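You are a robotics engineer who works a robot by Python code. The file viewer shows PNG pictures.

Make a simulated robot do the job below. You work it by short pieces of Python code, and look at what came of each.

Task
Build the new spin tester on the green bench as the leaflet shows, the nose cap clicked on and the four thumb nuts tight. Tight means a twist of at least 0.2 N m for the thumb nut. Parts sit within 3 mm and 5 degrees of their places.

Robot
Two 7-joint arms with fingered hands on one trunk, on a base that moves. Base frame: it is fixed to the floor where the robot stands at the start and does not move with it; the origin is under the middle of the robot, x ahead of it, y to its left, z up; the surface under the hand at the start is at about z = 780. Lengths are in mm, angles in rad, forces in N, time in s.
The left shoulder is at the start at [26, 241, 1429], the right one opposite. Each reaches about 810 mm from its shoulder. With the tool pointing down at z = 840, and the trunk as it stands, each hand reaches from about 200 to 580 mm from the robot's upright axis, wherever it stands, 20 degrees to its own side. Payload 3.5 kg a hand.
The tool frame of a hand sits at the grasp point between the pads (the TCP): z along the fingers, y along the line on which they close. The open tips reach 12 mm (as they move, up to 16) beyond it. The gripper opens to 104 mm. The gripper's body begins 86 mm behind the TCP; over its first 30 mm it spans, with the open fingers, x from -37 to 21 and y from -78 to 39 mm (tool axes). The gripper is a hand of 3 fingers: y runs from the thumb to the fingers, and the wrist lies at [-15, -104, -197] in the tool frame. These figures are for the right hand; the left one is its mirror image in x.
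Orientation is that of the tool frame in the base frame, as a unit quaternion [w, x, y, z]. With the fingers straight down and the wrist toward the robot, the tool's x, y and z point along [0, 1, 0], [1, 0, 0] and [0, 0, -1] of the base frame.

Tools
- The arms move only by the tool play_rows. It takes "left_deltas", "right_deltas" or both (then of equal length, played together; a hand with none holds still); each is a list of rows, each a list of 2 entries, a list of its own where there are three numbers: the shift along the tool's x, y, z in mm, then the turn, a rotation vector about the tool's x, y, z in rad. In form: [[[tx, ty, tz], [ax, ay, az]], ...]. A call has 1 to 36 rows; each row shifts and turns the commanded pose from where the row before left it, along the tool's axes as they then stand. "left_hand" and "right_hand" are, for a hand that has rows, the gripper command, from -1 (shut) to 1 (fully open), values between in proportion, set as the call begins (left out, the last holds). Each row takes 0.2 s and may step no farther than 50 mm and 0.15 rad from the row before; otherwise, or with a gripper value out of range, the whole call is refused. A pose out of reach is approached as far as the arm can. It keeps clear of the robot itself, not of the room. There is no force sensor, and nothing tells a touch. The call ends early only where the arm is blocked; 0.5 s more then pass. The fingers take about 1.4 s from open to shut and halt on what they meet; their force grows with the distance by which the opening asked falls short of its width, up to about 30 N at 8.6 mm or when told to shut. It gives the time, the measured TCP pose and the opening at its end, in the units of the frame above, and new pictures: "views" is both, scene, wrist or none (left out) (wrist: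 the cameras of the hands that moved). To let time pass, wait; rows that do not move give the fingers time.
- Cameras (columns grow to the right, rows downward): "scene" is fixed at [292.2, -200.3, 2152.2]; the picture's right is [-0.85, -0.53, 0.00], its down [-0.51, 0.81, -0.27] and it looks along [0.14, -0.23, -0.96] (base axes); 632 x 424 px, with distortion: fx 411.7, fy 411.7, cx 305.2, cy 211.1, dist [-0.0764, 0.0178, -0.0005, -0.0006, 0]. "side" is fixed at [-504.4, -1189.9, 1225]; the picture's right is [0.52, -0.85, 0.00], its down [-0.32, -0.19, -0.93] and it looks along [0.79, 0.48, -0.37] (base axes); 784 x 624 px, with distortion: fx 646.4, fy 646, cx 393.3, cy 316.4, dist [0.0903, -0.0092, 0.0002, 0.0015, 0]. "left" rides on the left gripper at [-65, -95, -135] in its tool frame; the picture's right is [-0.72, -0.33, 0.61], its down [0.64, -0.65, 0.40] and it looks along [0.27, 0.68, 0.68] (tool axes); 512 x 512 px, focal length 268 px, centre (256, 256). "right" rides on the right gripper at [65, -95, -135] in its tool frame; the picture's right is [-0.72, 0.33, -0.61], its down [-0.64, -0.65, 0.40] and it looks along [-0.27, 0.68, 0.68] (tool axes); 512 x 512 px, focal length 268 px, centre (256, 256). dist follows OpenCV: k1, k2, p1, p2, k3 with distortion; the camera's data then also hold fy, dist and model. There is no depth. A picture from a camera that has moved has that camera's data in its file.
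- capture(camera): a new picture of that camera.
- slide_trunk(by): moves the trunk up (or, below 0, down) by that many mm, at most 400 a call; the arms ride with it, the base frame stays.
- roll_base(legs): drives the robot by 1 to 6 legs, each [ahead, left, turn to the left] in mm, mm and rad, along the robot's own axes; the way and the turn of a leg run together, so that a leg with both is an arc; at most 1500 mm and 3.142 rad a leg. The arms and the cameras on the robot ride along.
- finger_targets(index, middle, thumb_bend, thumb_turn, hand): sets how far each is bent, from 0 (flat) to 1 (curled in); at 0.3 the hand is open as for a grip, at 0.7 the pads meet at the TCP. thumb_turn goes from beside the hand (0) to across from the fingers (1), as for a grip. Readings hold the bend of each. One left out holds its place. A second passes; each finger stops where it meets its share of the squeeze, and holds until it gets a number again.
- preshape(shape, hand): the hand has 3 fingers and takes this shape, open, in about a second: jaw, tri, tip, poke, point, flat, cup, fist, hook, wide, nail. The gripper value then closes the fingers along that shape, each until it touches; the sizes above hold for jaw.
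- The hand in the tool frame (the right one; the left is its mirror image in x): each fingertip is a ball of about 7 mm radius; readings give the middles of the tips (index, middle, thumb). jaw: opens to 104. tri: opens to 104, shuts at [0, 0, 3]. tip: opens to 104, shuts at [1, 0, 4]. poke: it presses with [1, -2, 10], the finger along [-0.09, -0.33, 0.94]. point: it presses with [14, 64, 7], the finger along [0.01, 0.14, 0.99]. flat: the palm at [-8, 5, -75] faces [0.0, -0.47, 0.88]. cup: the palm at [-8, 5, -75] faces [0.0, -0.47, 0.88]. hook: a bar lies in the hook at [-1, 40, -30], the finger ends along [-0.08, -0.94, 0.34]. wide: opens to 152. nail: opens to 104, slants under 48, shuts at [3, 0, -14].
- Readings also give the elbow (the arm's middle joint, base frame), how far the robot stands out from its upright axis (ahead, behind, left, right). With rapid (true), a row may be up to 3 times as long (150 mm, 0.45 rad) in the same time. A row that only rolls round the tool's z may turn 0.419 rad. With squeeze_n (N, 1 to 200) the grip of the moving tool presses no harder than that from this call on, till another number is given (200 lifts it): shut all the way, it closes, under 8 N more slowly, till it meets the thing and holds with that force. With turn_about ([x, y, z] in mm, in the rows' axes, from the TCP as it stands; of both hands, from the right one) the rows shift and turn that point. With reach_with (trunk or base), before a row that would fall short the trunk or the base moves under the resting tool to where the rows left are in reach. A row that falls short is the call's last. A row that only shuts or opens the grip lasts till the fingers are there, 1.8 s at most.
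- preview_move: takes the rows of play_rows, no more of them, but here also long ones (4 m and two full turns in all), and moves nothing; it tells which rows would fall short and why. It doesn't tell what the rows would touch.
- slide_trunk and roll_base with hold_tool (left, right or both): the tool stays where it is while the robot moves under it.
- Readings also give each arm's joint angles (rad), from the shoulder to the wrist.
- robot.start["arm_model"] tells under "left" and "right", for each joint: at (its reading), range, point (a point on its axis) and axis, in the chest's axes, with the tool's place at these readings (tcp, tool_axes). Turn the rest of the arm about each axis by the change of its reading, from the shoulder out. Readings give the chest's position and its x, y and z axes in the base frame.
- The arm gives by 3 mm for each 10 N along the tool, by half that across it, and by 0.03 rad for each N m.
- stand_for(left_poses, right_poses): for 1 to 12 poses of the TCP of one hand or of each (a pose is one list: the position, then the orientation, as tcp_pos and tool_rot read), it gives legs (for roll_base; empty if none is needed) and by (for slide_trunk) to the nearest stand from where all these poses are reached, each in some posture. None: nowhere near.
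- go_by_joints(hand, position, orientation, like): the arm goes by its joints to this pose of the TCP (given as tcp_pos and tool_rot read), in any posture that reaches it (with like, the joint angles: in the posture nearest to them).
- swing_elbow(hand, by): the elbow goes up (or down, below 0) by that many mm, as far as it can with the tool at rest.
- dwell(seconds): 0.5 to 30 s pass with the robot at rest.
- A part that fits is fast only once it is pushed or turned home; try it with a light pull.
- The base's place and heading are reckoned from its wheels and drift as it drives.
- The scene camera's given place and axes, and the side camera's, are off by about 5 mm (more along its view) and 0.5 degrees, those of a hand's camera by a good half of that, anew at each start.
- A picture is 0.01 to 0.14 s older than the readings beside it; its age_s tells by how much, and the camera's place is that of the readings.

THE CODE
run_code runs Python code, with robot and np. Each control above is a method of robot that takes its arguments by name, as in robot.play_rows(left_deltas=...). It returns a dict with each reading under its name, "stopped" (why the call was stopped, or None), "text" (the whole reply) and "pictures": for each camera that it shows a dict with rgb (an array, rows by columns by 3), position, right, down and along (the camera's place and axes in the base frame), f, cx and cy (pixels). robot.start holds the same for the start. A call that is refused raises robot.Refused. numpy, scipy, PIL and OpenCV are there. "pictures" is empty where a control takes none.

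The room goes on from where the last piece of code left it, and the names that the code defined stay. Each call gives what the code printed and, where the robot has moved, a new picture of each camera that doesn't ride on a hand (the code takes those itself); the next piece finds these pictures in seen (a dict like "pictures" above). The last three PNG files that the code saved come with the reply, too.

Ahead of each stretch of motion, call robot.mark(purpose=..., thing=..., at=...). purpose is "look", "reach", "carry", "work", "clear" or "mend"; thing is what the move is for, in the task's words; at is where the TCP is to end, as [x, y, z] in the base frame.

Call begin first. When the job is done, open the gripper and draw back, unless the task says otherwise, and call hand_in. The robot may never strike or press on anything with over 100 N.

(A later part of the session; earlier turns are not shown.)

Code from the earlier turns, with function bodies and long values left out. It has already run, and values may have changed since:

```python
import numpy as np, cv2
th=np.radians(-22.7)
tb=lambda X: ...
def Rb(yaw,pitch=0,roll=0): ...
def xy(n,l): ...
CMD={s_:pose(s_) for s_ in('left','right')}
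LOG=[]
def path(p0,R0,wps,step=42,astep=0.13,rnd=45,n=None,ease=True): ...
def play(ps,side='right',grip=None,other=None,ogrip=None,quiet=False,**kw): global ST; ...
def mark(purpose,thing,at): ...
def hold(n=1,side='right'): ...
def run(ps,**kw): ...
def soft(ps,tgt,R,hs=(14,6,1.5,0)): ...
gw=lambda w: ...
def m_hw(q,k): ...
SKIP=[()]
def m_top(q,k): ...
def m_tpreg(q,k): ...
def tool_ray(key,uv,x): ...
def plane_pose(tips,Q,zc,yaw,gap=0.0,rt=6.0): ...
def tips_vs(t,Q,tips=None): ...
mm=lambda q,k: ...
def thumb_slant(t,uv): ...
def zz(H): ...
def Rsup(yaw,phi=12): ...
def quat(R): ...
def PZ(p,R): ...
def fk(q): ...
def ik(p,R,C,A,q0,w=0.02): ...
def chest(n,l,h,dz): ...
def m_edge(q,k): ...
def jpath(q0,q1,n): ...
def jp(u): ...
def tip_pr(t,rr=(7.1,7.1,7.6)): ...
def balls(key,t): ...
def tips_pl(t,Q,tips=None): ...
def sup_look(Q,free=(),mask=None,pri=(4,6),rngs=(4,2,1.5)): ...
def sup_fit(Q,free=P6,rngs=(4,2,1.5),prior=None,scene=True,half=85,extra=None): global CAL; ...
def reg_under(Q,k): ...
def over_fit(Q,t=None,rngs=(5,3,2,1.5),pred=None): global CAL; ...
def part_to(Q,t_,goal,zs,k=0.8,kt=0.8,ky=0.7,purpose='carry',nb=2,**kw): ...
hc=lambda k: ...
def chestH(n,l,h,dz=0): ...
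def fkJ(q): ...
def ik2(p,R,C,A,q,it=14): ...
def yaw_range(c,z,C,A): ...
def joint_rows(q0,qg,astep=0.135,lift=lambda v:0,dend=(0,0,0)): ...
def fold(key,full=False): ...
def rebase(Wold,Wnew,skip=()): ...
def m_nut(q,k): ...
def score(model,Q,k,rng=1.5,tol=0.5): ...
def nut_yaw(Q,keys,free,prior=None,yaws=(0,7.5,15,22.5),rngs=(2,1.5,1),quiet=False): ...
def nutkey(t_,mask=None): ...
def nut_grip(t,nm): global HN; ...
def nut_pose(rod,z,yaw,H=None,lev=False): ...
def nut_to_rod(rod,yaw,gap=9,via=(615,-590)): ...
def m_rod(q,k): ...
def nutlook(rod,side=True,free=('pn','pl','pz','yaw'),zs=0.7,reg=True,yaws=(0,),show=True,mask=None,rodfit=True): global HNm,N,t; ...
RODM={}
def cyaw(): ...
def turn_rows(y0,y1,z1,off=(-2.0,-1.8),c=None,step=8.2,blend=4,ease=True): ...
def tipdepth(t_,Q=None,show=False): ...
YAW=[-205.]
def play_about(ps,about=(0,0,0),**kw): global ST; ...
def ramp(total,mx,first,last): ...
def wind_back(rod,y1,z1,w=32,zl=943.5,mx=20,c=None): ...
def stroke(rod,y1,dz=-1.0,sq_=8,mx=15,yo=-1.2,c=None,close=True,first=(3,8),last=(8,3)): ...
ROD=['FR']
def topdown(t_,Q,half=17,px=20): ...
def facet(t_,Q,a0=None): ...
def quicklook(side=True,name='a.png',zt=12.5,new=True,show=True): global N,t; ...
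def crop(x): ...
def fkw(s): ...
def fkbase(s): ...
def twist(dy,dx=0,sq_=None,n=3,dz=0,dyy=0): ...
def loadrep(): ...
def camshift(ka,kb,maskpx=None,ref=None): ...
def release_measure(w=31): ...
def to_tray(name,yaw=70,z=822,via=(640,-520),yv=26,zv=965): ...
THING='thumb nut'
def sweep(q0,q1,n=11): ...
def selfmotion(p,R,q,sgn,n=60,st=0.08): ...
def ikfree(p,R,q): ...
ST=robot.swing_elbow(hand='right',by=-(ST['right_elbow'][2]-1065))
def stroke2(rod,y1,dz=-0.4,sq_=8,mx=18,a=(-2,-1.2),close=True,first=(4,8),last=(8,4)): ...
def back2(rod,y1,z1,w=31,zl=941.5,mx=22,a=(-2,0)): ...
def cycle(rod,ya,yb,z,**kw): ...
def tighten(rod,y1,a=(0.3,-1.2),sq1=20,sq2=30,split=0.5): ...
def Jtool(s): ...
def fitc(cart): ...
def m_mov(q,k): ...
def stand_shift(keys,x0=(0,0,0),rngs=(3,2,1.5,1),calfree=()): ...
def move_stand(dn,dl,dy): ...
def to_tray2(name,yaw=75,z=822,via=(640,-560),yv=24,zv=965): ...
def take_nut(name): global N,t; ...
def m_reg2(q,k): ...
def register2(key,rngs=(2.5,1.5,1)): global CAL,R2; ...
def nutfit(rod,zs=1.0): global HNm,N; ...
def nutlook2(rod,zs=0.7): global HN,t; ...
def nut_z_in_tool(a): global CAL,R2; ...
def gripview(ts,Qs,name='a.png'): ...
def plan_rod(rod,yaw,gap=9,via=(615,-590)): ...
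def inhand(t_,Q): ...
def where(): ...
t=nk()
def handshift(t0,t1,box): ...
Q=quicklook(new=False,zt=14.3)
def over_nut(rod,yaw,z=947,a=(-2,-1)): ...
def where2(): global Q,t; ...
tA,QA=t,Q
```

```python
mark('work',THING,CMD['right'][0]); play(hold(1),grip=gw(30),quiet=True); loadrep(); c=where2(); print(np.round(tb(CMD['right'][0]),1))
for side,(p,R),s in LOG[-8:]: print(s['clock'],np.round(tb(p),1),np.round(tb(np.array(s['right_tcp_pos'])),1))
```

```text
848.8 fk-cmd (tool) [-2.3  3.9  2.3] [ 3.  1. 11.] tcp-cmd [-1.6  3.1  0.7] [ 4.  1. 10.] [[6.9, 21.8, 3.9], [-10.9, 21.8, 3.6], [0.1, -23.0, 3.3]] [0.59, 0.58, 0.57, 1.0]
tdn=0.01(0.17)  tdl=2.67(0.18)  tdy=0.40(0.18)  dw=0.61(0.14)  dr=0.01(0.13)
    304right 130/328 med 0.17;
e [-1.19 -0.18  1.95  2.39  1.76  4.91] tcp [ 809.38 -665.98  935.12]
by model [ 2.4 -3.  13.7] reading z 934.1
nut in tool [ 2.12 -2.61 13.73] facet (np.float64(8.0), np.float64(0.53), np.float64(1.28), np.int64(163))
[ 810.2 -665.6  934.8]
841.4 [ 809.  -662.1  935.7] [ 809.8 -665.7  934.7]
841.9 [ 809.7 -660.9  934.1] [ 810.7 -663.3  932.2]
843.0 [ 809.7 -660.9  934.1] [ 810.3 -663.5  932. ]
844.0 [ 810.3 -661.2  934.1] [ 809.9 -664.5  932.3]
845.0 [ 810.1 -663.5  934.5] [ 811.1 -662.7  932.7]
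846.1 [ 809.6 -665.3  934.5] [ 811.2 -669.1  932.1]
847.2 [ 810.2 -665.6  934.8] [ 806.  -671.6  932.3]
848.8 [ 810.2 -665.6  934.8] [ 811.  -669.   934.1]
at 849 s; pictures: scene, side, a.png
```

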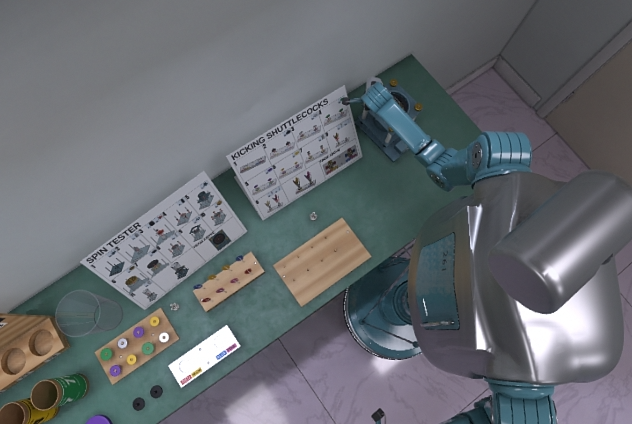

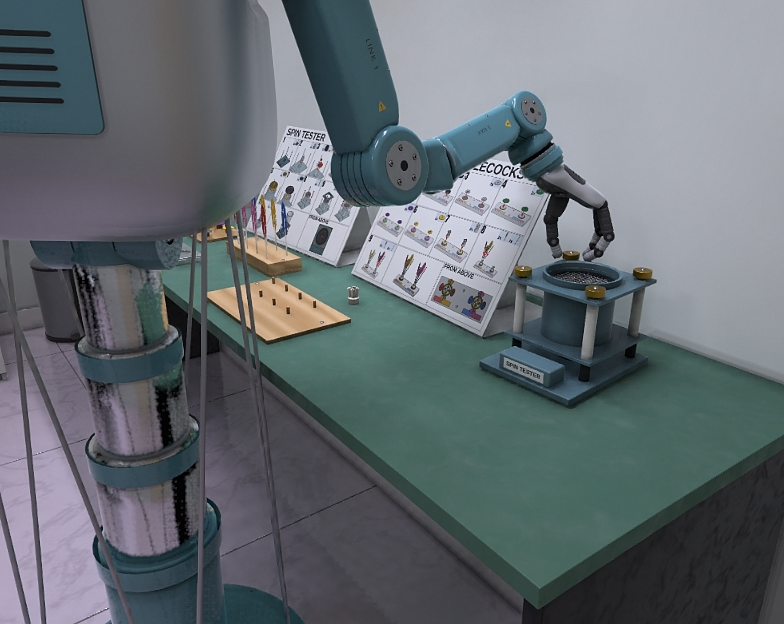

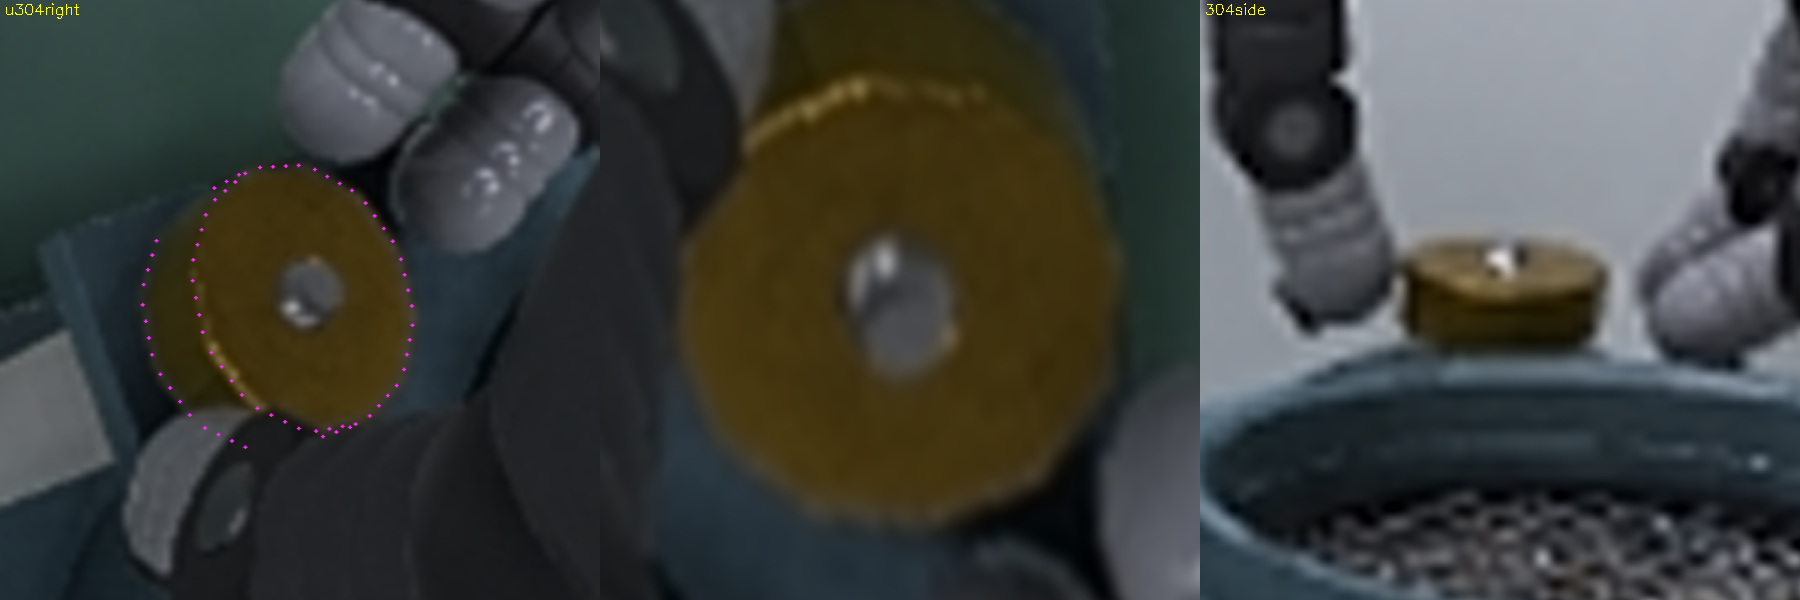

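```python
def rewind(rod,y1,z,a=(-1.5,-1.3),corr=(0,0),ys=None):
    p0,R0=CMD['right']; y0=YAW[0]; a=np.array([a[0],a[1],0.]); c=np.r_[xy(RODM[rod][0]+corr[0],RODM[rod][1]+corr[1]),z]; A0=p0+R0@a
    fs=(0.08,0.3,0.6,0.88,1.0); ps=[]
    for i,f in enumerate(fs):
        R=Rb(y0+(y1-y0)*f); g=min(1,(i+1)/2); ps.append((A0+(c-A0)*g-R@a,R))
    mark('reach',THING,ps[-1][0]); play_about(ps,a); YAW[0]=y1
rewind('BL',2,934.9,corr=(0.4,0.2)); loadrep(); c=where2()
```

```text
Traceback (most recent call last):
  File "code406", line 7, in <module>
    rewind('BL',2,934.9,corr=(0.4,0.2)); loadrep(); c=where2()
    ~~~~~~^^^^^^^^^^^^^^^^^^^^^^^^^^^^^
  File "code406", line 6, in rewind
    mark('reach',THING,ps[-1][0]); play_about(ps,a); YAW[0]=y1
                                   ~~~~~~~~~~^^^^^^
  File "code273", line 11, in play_about
    ST=robot.play_rows(right_deltas=rows,**kw); CMD['right']=ps[-1]
Refused: row 2 steps farther than a row can; nothing moved
at 849 s; pictures: scene, side
```

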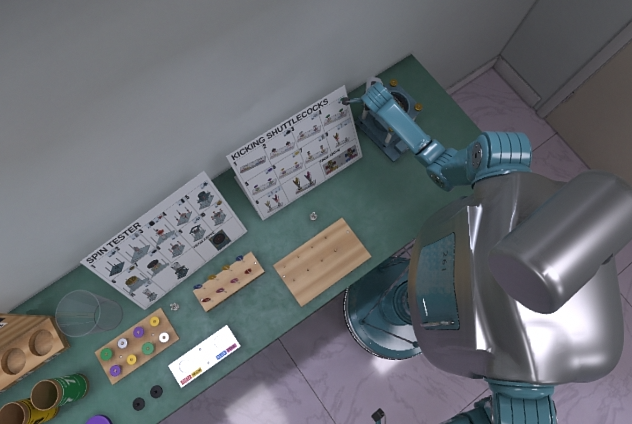

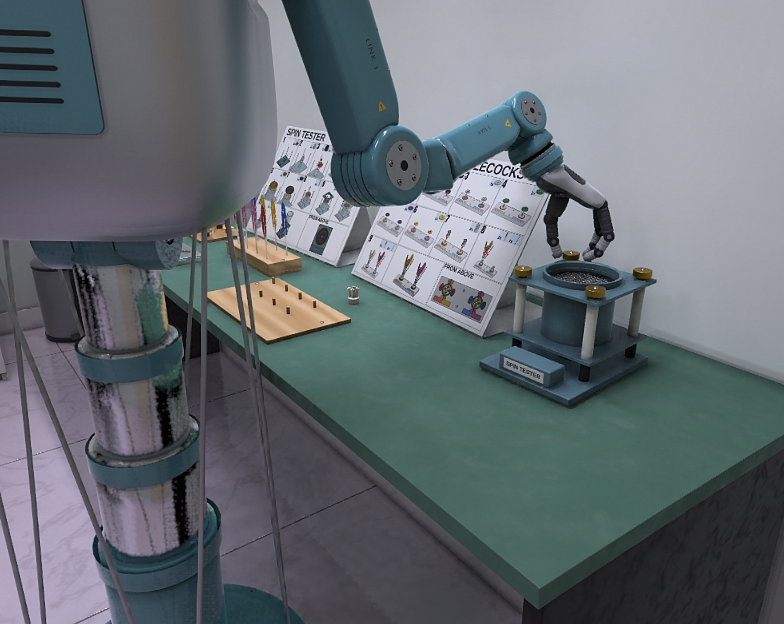

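```python
def rewind(rod,y1,z,a=(-1.5,-1.3),corr=(0,0),ys=None):
    p0,R0=CMD['right']; y0=YAW[0]; a=np.array([a[0],a[1],0.]); c=np.r_[xy(RODM[rod][0]+corr[0],RODM[rod][1]+corr[1]),z]; A0=p0+R0@a
    ys=y0+np.cumsum(ramp(y1-y0,18,(4,8),(8,3))); ps=[]
    for i,y in enumerate(ys):
        R=Rb(y); g=min(1,(i+1)/2); ps.append((A0+(c-A0)*g-R@a,R))
    mark('reach',THING,ps[-1][0]); play_about(ps,a); YAW[0]=y1
rewind('BL',2,934.9,corr=(0.4,0.2)); loadrep(); c=where2()
```

```text
right t=850.6 at [ 812.56 -663.42  933.1 ] yaw 1.5 meas-cmd [ 1.84 -3.08 -1.8 ] rot [-0.6   2.76 -8.54] w=31.5 q=[-0.405, 0.403, 0.768, 1.731, 0.4, -1.03, 0.311] chest z 1386.5 stopped=None
850.6 fk-cmd (tool) [-3.   0.2  1.6] [2. 4. 9.] tcp-cmd [-3.1  1.8  1.8] [ 3. -1.  9.] [[6.9, 21.8, 3.9], [-10.9, 21.8, 3.6], [0.1, -23.0, 3.3]] [0.59, 0.58, 0.57, 1.0]
tdn=-1.20(0.26)  tdl=1.57(0.24)  tdy=0.11(0.21)  dw=0.66(0.14)  dr=-0.09(0.13)
    305right 104/328 med 0.15;
e [-0.24 -0.6   2.8  -1.98 -1.96  5.6 ] tcp [ 811.45 -660.34  934.87]
by model [-1.6 -2.4 13.5] reading z 933.1
nut in tool [-2.06 -2.43 13.49] facet (np.float64(11.5), np.float64(1.15), np.float64(1.51), np.int64(142))
at 851 s; pictures: scene, side, a.png
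```

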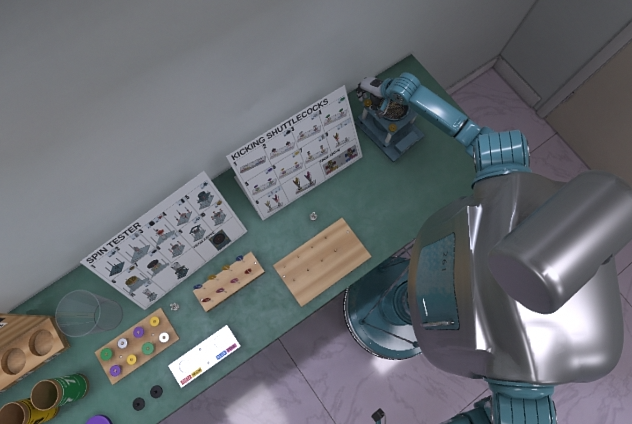

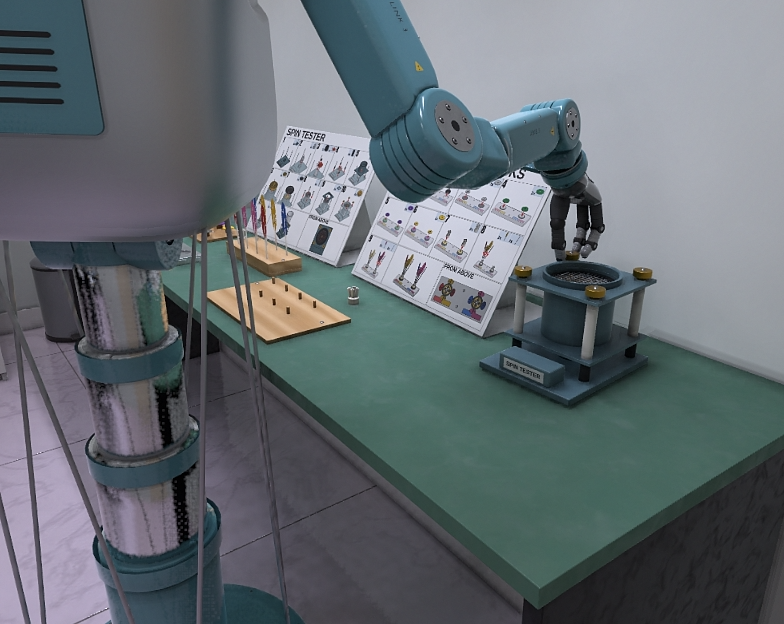

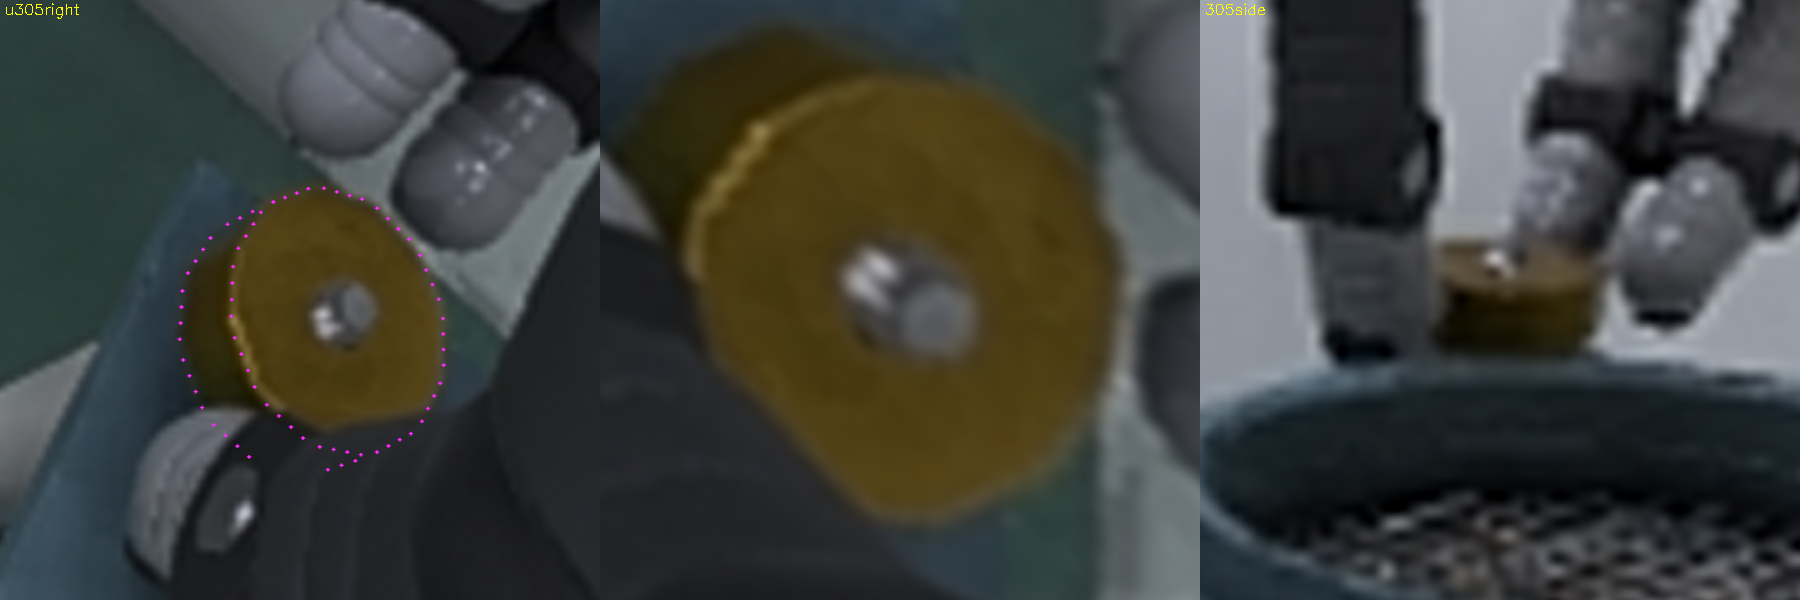

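```python
tA,QA=t,Q
p0,R0=CMD['right']; d=R0@np.array([-0.7,-1.3,0])
ps=[(p0+d+[0,0,0.8],R0)]
mark('work',THING,ps[-1][0]); run(ps,quiet=True); play(hold(1),grip=-1,squeeze_n=8,quiet=True); loadrep()
def gap_():
    f=np.array(ST['right_fingertips']); return f[:2,1].mean()-f[2,1]
if gap_()>30:
    twist(-14,dx=-0.6,sq_=18,n=3); c=where2(); tB,QB=t,Q
    if gap_()>29.5 and -3.8<c[0]<0.5:
        twist(-14,dx=-1.2 if c[0]<-2.2 else -0.3,sq_=24,n=3); c=where2()
gripview([tA,tB,t],[QA,QB,Q],'a.png')
```

```text
852.3 fk-cmd (tool) [-3.3  0.6  1.6] [ 4.  2. 11.] tcp-cmd [-3.6  1.8  0.4] [3. 2. 9.] [[5.7, 14.6, 4.3], [-11.3, 15.3, 3.7], [-0.1, -19.5, 1.6]] [0.64, 0.64, 0.61, 1.0]
853.5 fk-cmd (tool) [-1.1  1.8  0.8] [1. 4. 6.] tcp-cmd [-2.1  3.1  0.8] [3. 4. 7.] [[6.0, 13.3, 2.6], [-11.3, 15.3, 3.7], [-2.0, -16.8, 1.6]] [0.66, 0.64, 0.62, 1.0]
tdn=-0.81(0.36)  tdl=1.91(0.28)  tdy=0.25(0.23)  dw=0.71(0.17)  dr=-0.14(0.15)
    306right 102/328 med 0.16;
e [-1.64 -0.93  1.96 -1.94  0.73  4.56] tcp [ 810.65 -660.22  936.71]
by model [-2.2 -1.1 15.3] reading z 934.9
nut in tool [-2.52 -0.92 15.31] facet (np.float64(13.0), np.float64(0.9), np.float64(1.16), np.int64(111))
854.5 fk-cmd (tool) [1.7 2.2 1.7] [4. 8. 3.] tcp-cmd [0.7 2.3 1.6] [6. 7. 3.] [[7.2, 12.4, 2.7], [-11.3, 15.3, 3.7], [-4.7, -16.4, 2.3]] [0.67, 0.64, 0.62, 1.0]
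tdn=0.16(0.30)  tdl=1.62(0.33)  tdy=0.02(0.28)  dw=0.42(0.20)  dr=-0.19(0.14)
    307right 91/328 med 0.18;
e [ 0.23 -1.01  1.58 -0.84  3.58  0.01] tcp [ 811.13 -660.86  937.04]
by model [-2.1 -1.2 15.6] reading z 934.1
nut in tool [-3.46  0.39 15.61] facet (np.float64(7.0), np.float64(0.9), np.float64(1.38), np.int64(94))
at 855 s; pictures: scene, side, a.png
```

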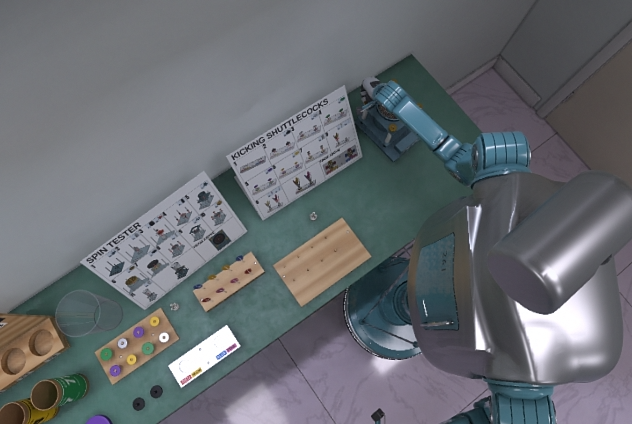

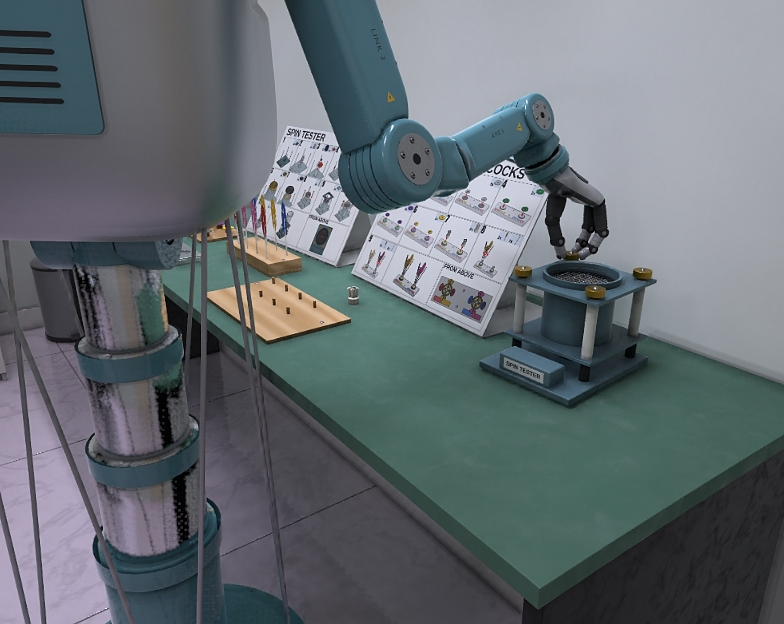

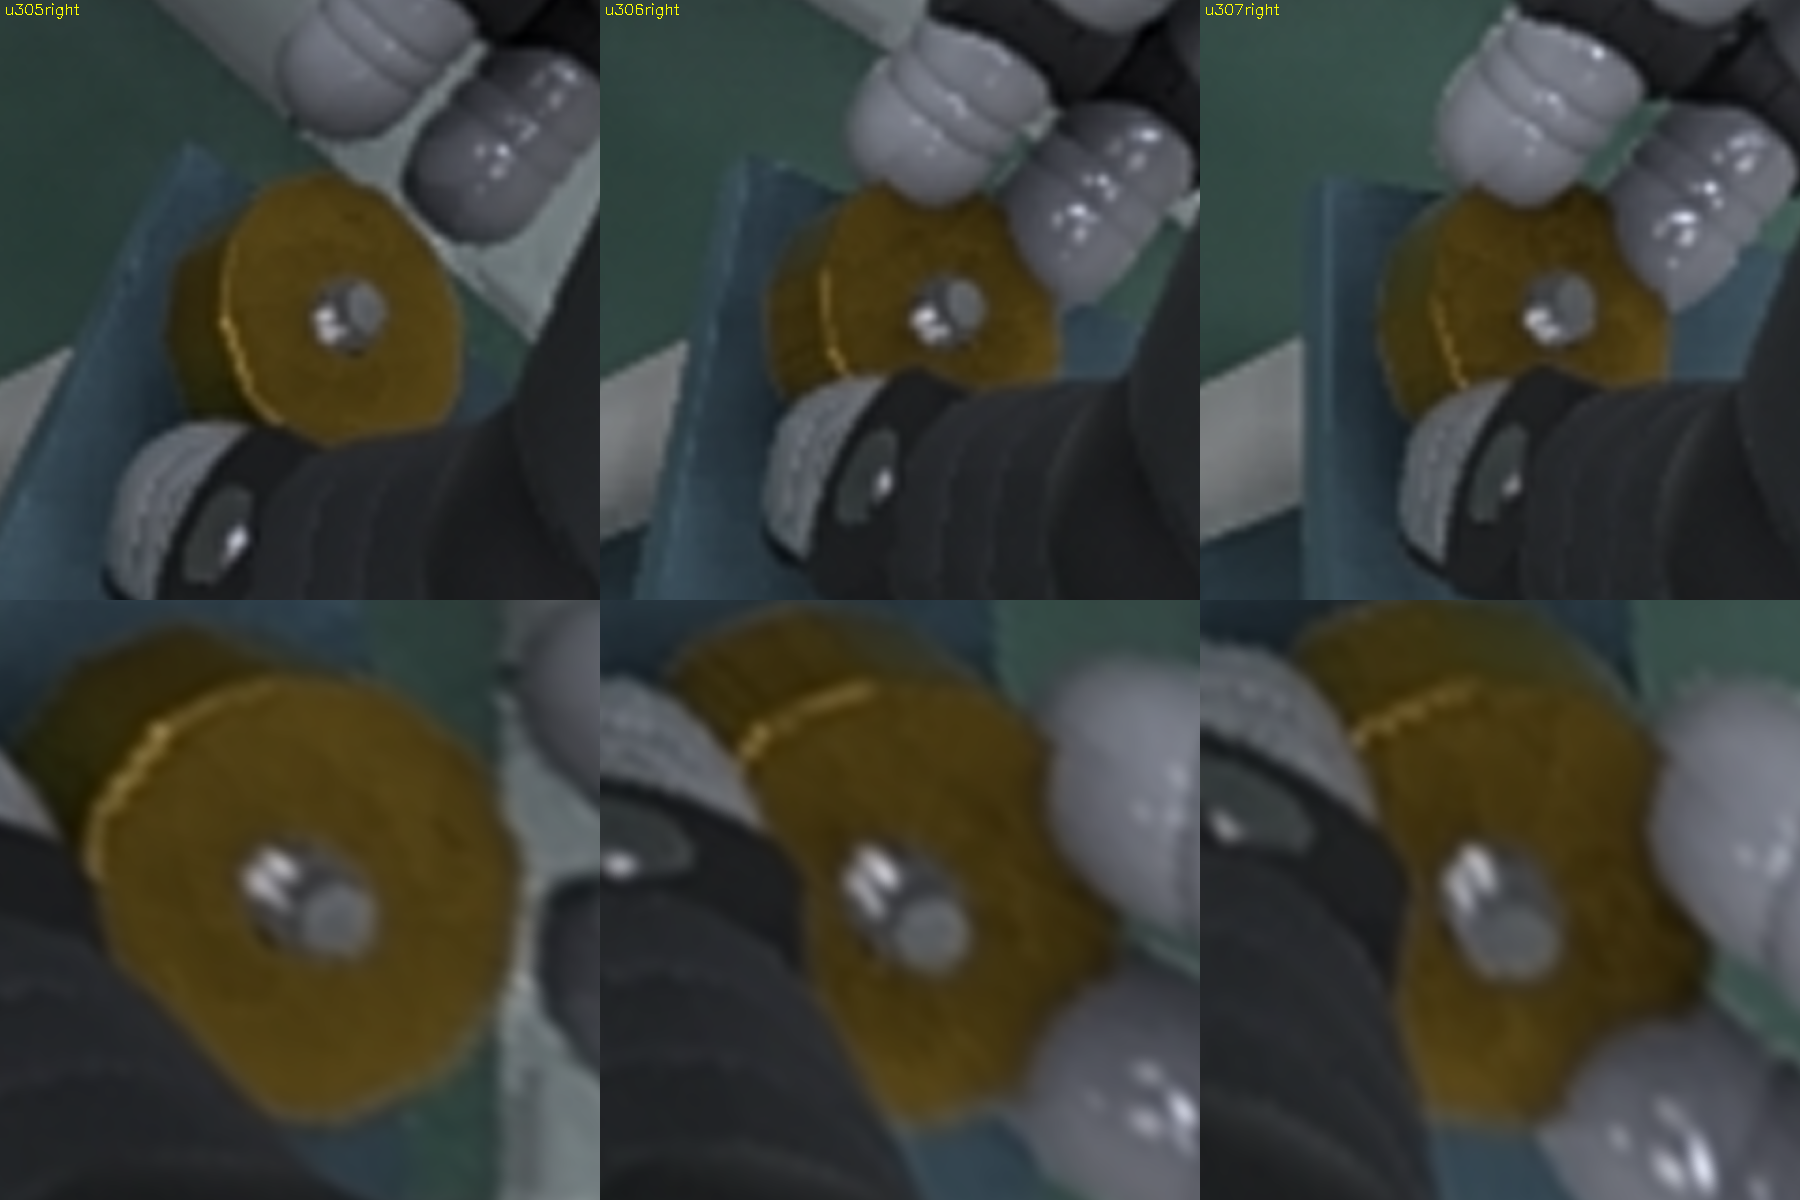

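```python
tA,QA=t,Q
twist(-11,dx=-1.3,dz=-1.0,sq_=27,n=3); c=where2()
gripview([tA,t],[QA,Q],'a.png')
```

```text
855.6 fk-cmd (tool) [3.4 1.6 1.1] [ 8.  6. -7.] tcp-cmd [2.2 1.6 1.7] [ 5.  4. -6.] [[8.0, 12.1, 2.6], [-9.5, 14.1, 4.6], [-4.1, -15.5, 2.3]] [0.68, 0.64, 0.62, 1.0]
tdn=0.25(0.27)  tdl=1.04(0.20)  tdy=-0.12(0.25)  dw=0.17(0.14)  dr=0.00(0.09)
    308right 123/328 med 0.21;
e [-1.52 -0.85 -0.5  -1.09 -0.73 -0.88] tcp [ 811.7  -659.    938.29]
by model [-4.1 -0.2 16.9] reading z 933.0
nut in tool [-3.39  1.55 16.86] facet (np.float64(1.0), np.float64(0.98), np.float64(1.25), np.int64(99))
at 856 s; pictures: scene, side, a.png
```

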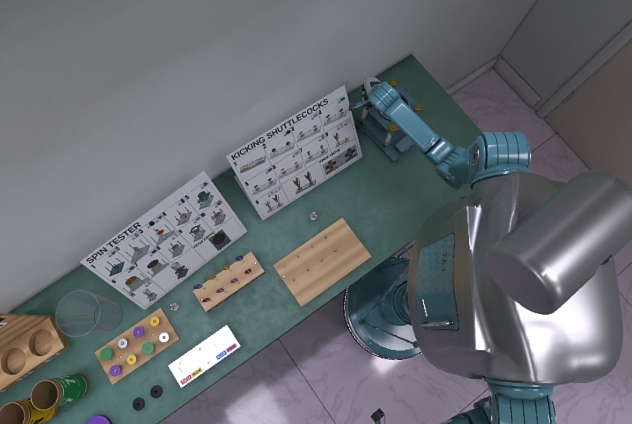

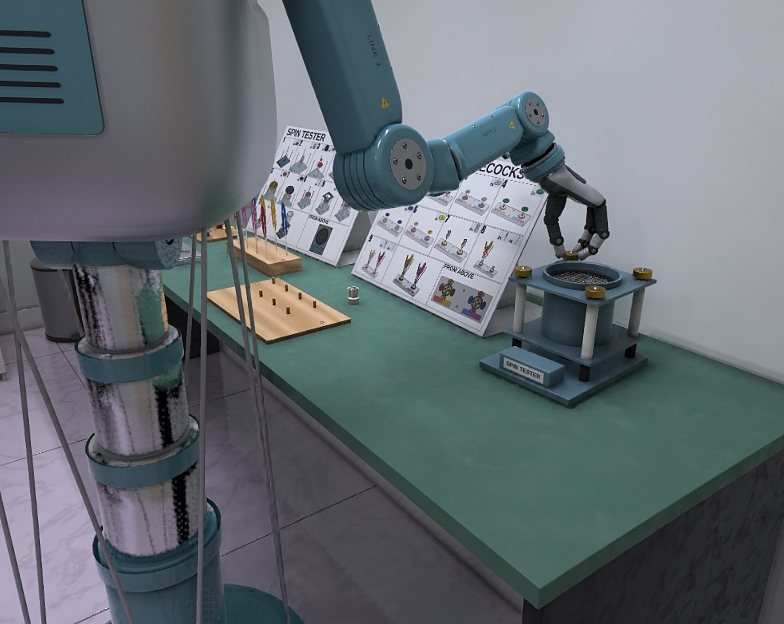

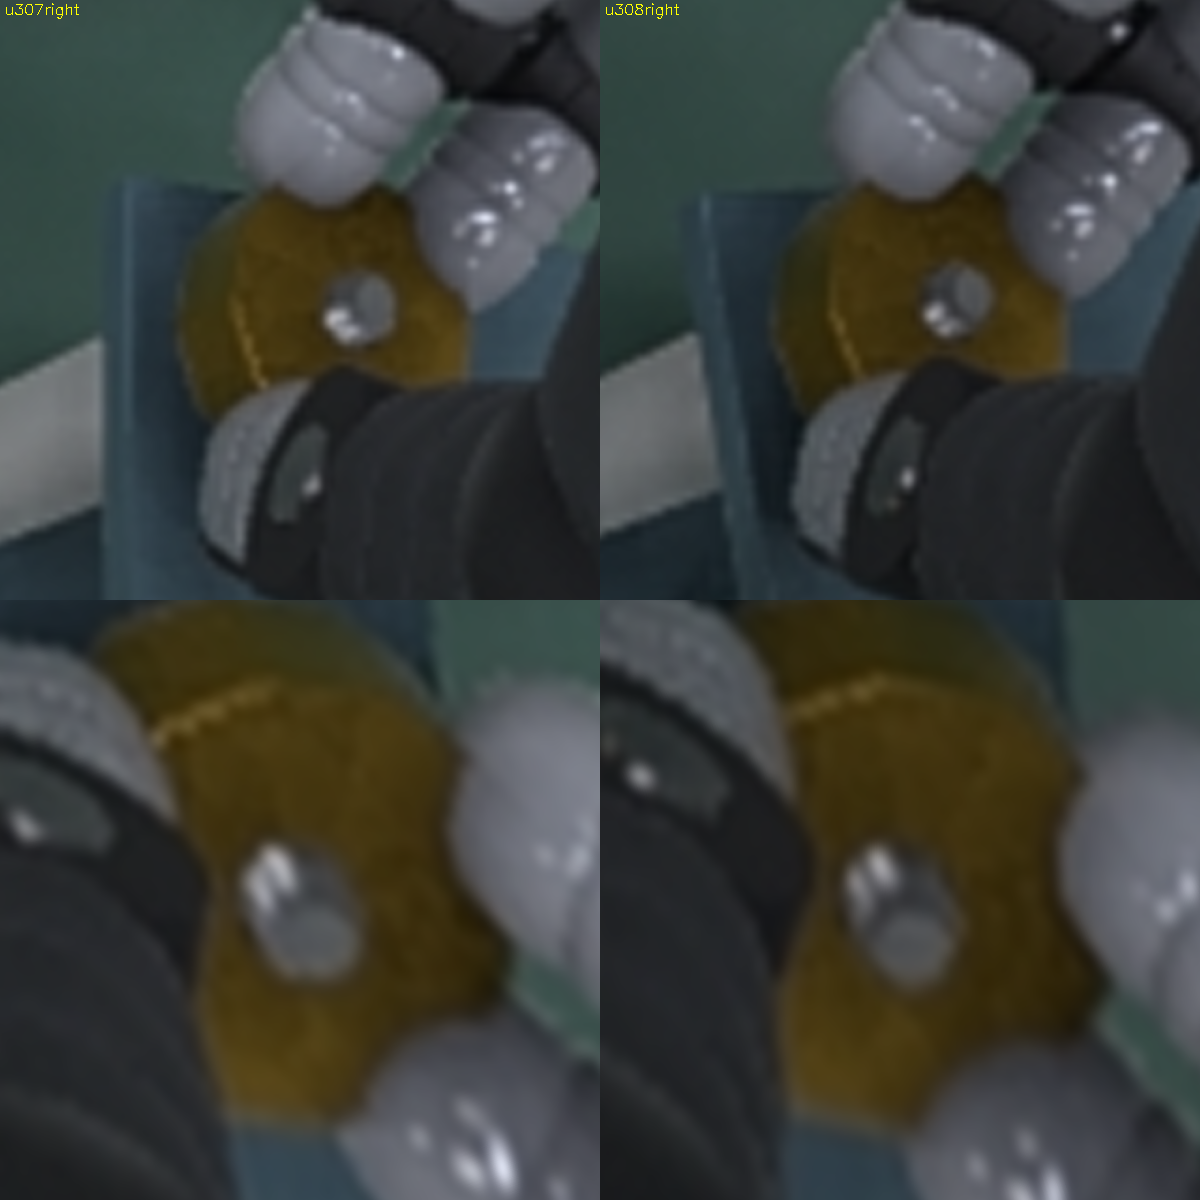

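```python
x=release_measure(w=32); print(np.round(x,2)); print('about the wrist line',(0.067*x[3]+0.466*x[4]+0.882*x[5])/0.882/30); print(stand_shift([t+'side']))
```

```text
857.1 fk-cmd (tool) [-2.8  4.1  2.2] [ 7. -1.  8.] tcp-cmd [-2.7  3.4  2. ] [ 7. -2.  7.] [[6.8, 23.3, 3.7], [-10.8, 22.3, 3.8], [-1.2, -24.3, 2.7]] [0.58, 0.58, 0.57, 1.0]
dq [-2.  0.  5. -3. -9. -5.  6.]
309 tip over nut -3.0 4.26 facet (np.float64(4.0), np.float64(0.4), np.float64(0.53), np.int64(16)) in hand 11.0 hand yaw -37.0 nut in tool [-1.9  -0.15 12.49]
shift (tool) [-5.85  1.99  1.58] turn mrad [-3.94 -7.9  13.05] sd [0.08 0.08 0.07 0.62 0.42 0.57] n 144 77 116 med 0.6943768954276379
twist held about 0.466 N m; side force [ 39.   -13.24]
[-5.85  1.99  1.58 -3.94 -7.9  13.05]
about the wrist line 0.2857763756974266
dn=-0.01(0.18)  dl=0.78(0.14)  dy=0.13(0.11)
    309side 306/328 med 0.22;
{'dn': np.float64(-0.011375188721240992), 'dl': np.float64(0.77534702422248), 'dy': np.float64(0.12678738381959276)}
at 857 s; pictures: scene, side, a.png
```

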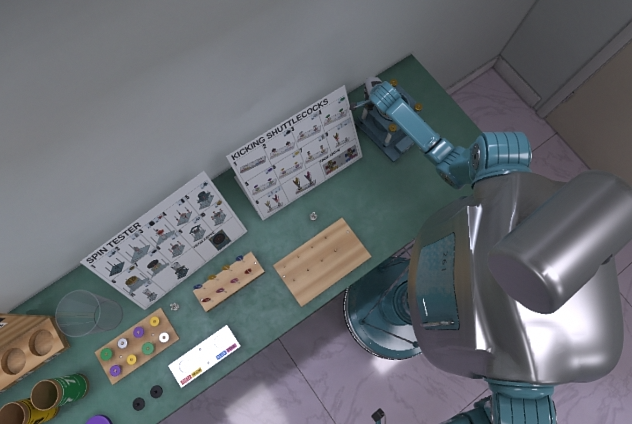

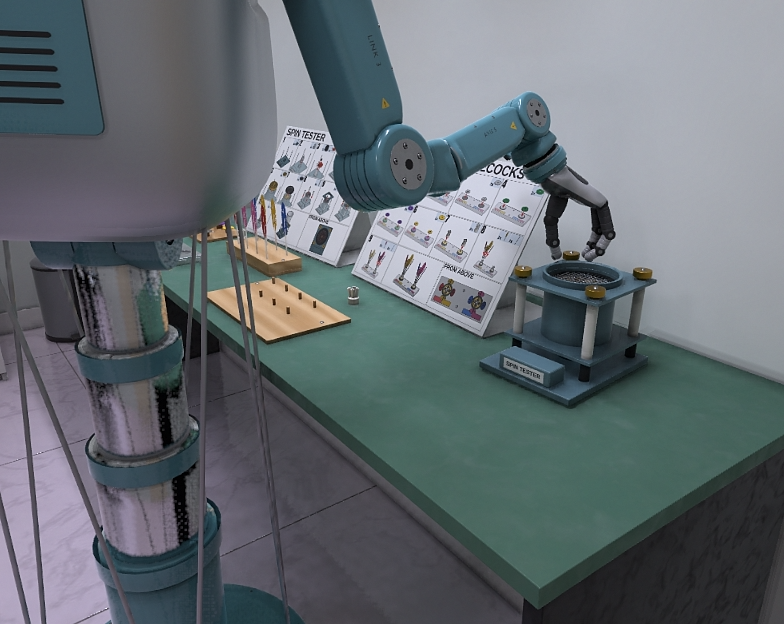

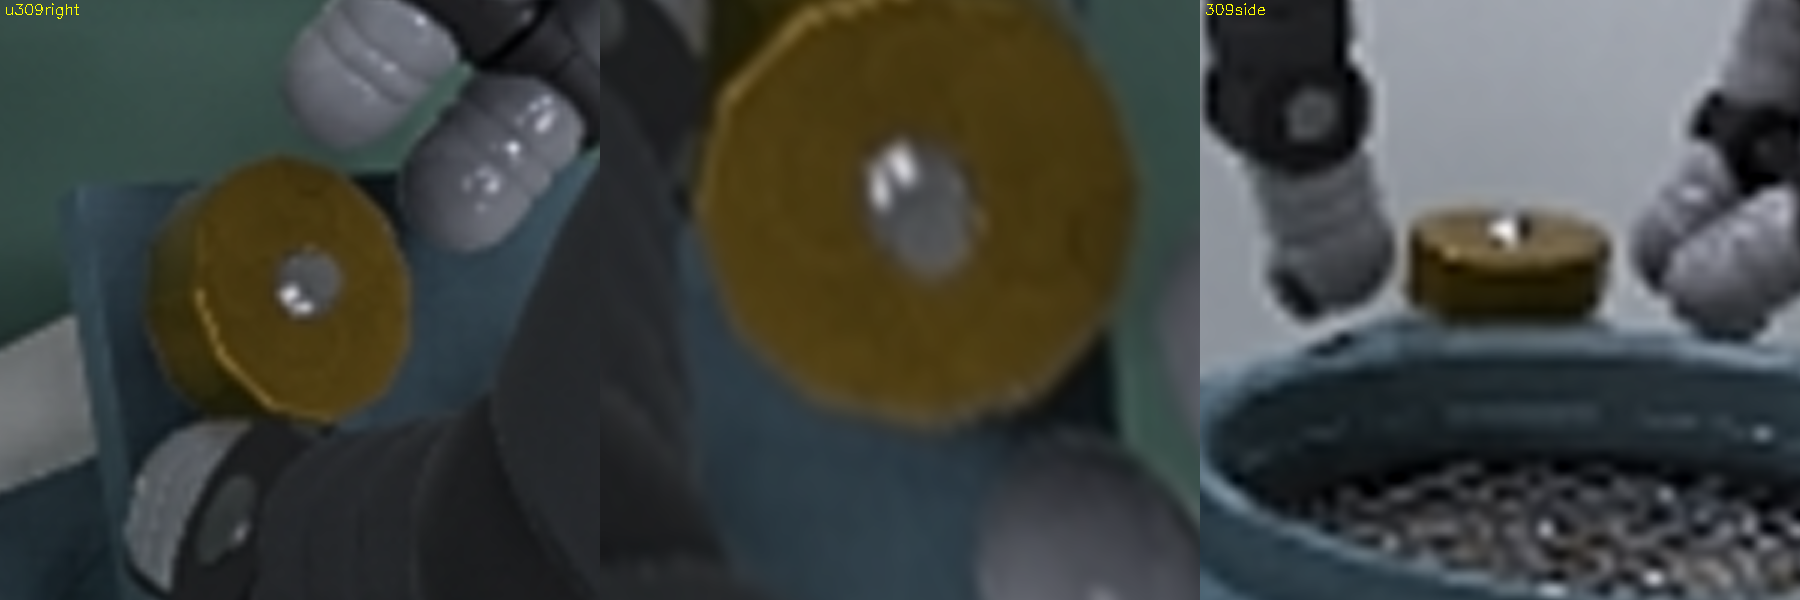

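```python
x=camshift('210Lright','211Lright',ref='210right'); print('FR about the wrist line',(0.067*x[3]+0.466*x[4]+0.882*x[5])/0.882/30)
ROD[0]='BR'; SKIP[0]=('BR',)
def over_nut(rod,yaw,z=947,a=(-1.5,-1.2)):
    p0,R0=CMD['right']; R=Rb(yaw); tgt=np.r_[xy(*RODM[rod]),z]-R@np.array([a[0],a[1],0.]); y0=YAW[0]
    w=[(np.r_[p0[:2],957],Rb(y0+0.08*(yaw-y0))),(np.r_[(p0+tgt)[:2]/2,964],Rb((y0+yaw)/2)),(np.r_[tgt[:2],956],Rb(yaw-0.04*(yaw-y0))),(np.r_[tgt[:2],z+5],R)]
    ps=[(p0+[0,0,6],R0)]+soft(path(p0+[0,0,6],R0,w,step=30,astep=0.14,rnd=8),tgt,R,(2,0))
    return ps,tgt
ps,tgt=over_nut('BR',66)
for p,R in ps: print(np.round(tb(p)),round(np.degrees(np.arctan2(R[1,1],R[0,1])-th)),end='; ')
mark('reach',THING,tgt); run(ps); YAW[0]=66
c=where2()
```

```text
shift (tool) [ 0.89  0.86 -0.9 ] turn mrad [-0.38  1.18 11.64] sd [0.03 0.01 0.05 0.05 0.12 0.05] n 325 177 193 med 0.05541712093187812
FR about the wrist line 0.407978996154711
[ 809. -665.  941.] -37; [ 809. -665.  948.] -33; [ 809. -670.  957.] -26; [ 810. -679.  959.] -18; [ 811. -689.  960.] -10; [ 812. -699.  961.] -3; [ 813. -709.  962.] 5; [ 814. -719.  963.] 12; [ 814. -729.  963.] 20; [ 815. -738.  962.] 27; [ 816. -747.  961.] 35; [ 817. -756.  959.] 43; [ 817. -766.  958.] 50; [ 818. -775.  957.] 58; [ 819. -780.  955.] 63; [ 819. -780.  952.] 66; [ 819. -780.  949.] 66; [ 819. -780.  947.] 66; right t=861.2 at [ 818.45 -783.23  945.8 ] yaw 65.6 meas-cmd [-0.14 -3.32 -1.2 ] rot [ 4.02  1.95 -7.58] w=32.7 q=[-0.473, 0.866, 0.899, 0.817, 1.62, -1.29, -1.573] chest z 1385.4 stopped=None
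tdn=-0.30(0.09)  tdl=0.35(0.10)  tdy=0.41(0.13)  dw=-0.29(0.08)  dr=0.26(0.06)
    310right 238/328 med 0.26;
e [ 2.6   2.07  3.31 -6.55  6.5   5.34] tcp [ 818.94 -778.03  948.06]
by model [-2.1 -3.1 26.6] reading z 945.8
nut in tool [-2.25 -3.06 26.64] facet (np.float64(25.0), np.float64(0.72), np.float64(1.12), np.int64(134))
at 861 s; pictures: scene, side, a.png
```

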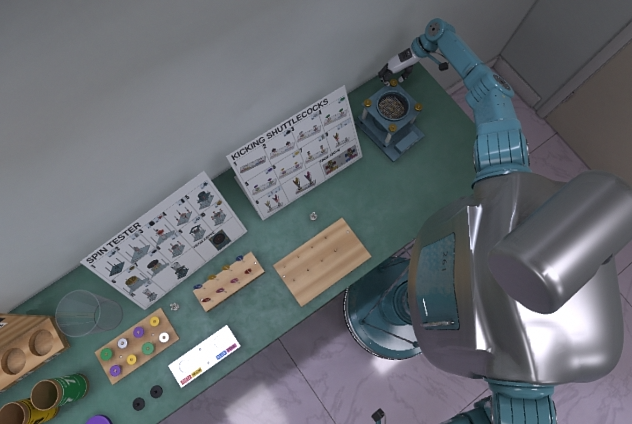

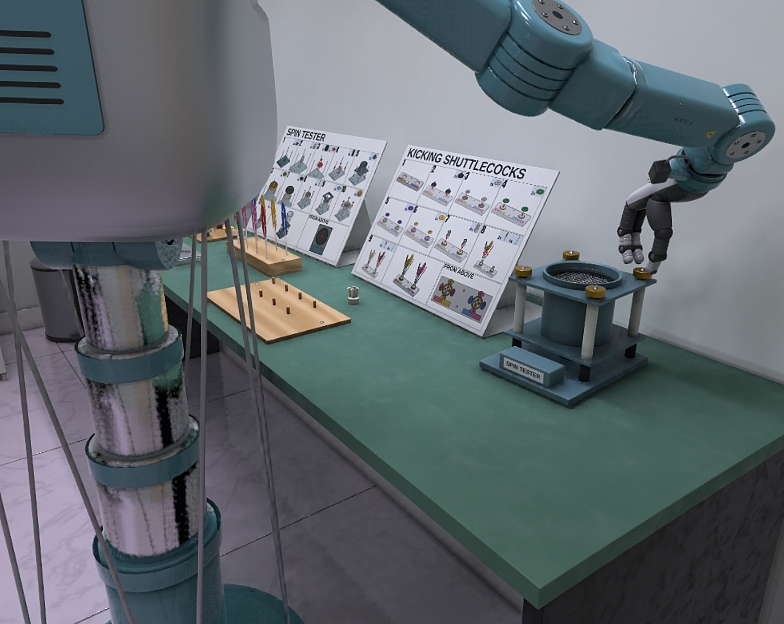

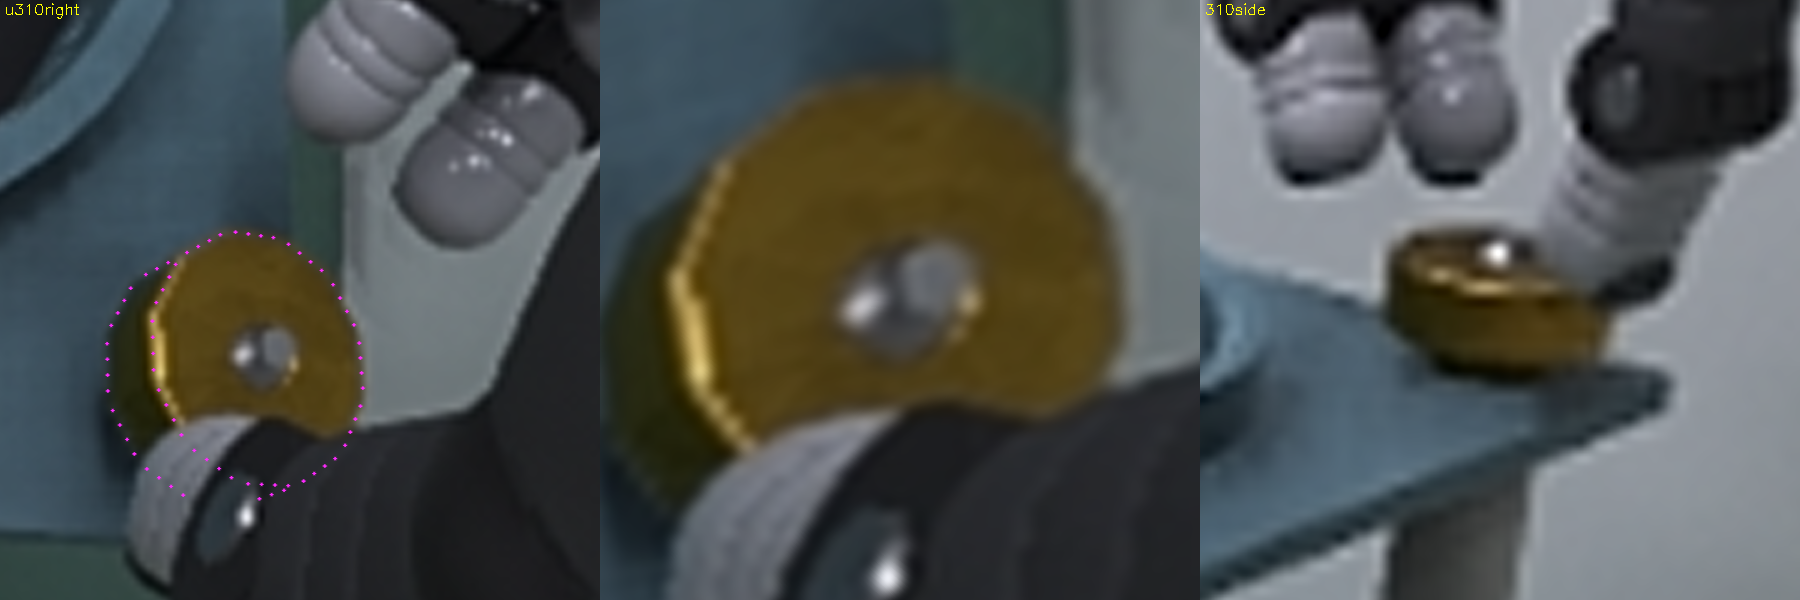

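```python
p0,R0=CMD['right']; d=R0@np.array([-0.7,-2.0,0])
ps=[(p0+d*0.8+[0,0,-3],R0),(p0+d+[0,0,-8.5],R0),(p0+d+[0,0,-12],R0)]
mark('reach',THING,ps[-1][0]); run(ps,grip=gw(30),quiet=True); loadrep(); c=where2()
```

```text
862.1 fk-cmd (tool) [-1.1 -4.3  2.3] [-4.  4.  9.] tcp-cmd [-0.8 -2.7  1. ] [-3.  3. 10.] [[5.6, 22.1, 4.1], [-10.8, 22.3, 4.0], [0.0, -23.5, 2.8]] [0.59, 0.58, 0.58, 1.0]
tdn=-0.49(0.09)  tdl=0.13(0.10)  tdy=0.33(0.13)  dw=-0.34(0.07)  dr=0.21(0.06)
    311right 233/328 med 0.27;
e [ 2.32 -0.44  2.12 -4.7   4.34  4.99] tcp [ 818.49 -781.1   936.85]
by model [-1.2 -0.1 15.4] reading z 934.0
nut in tool [-1.16 -0.09 15.45] facet (np.float64(23.0), np.float64(0.85), np.float64(1.5), np.int64(159))
at 862 s; pictures: scene, side, a.png
```

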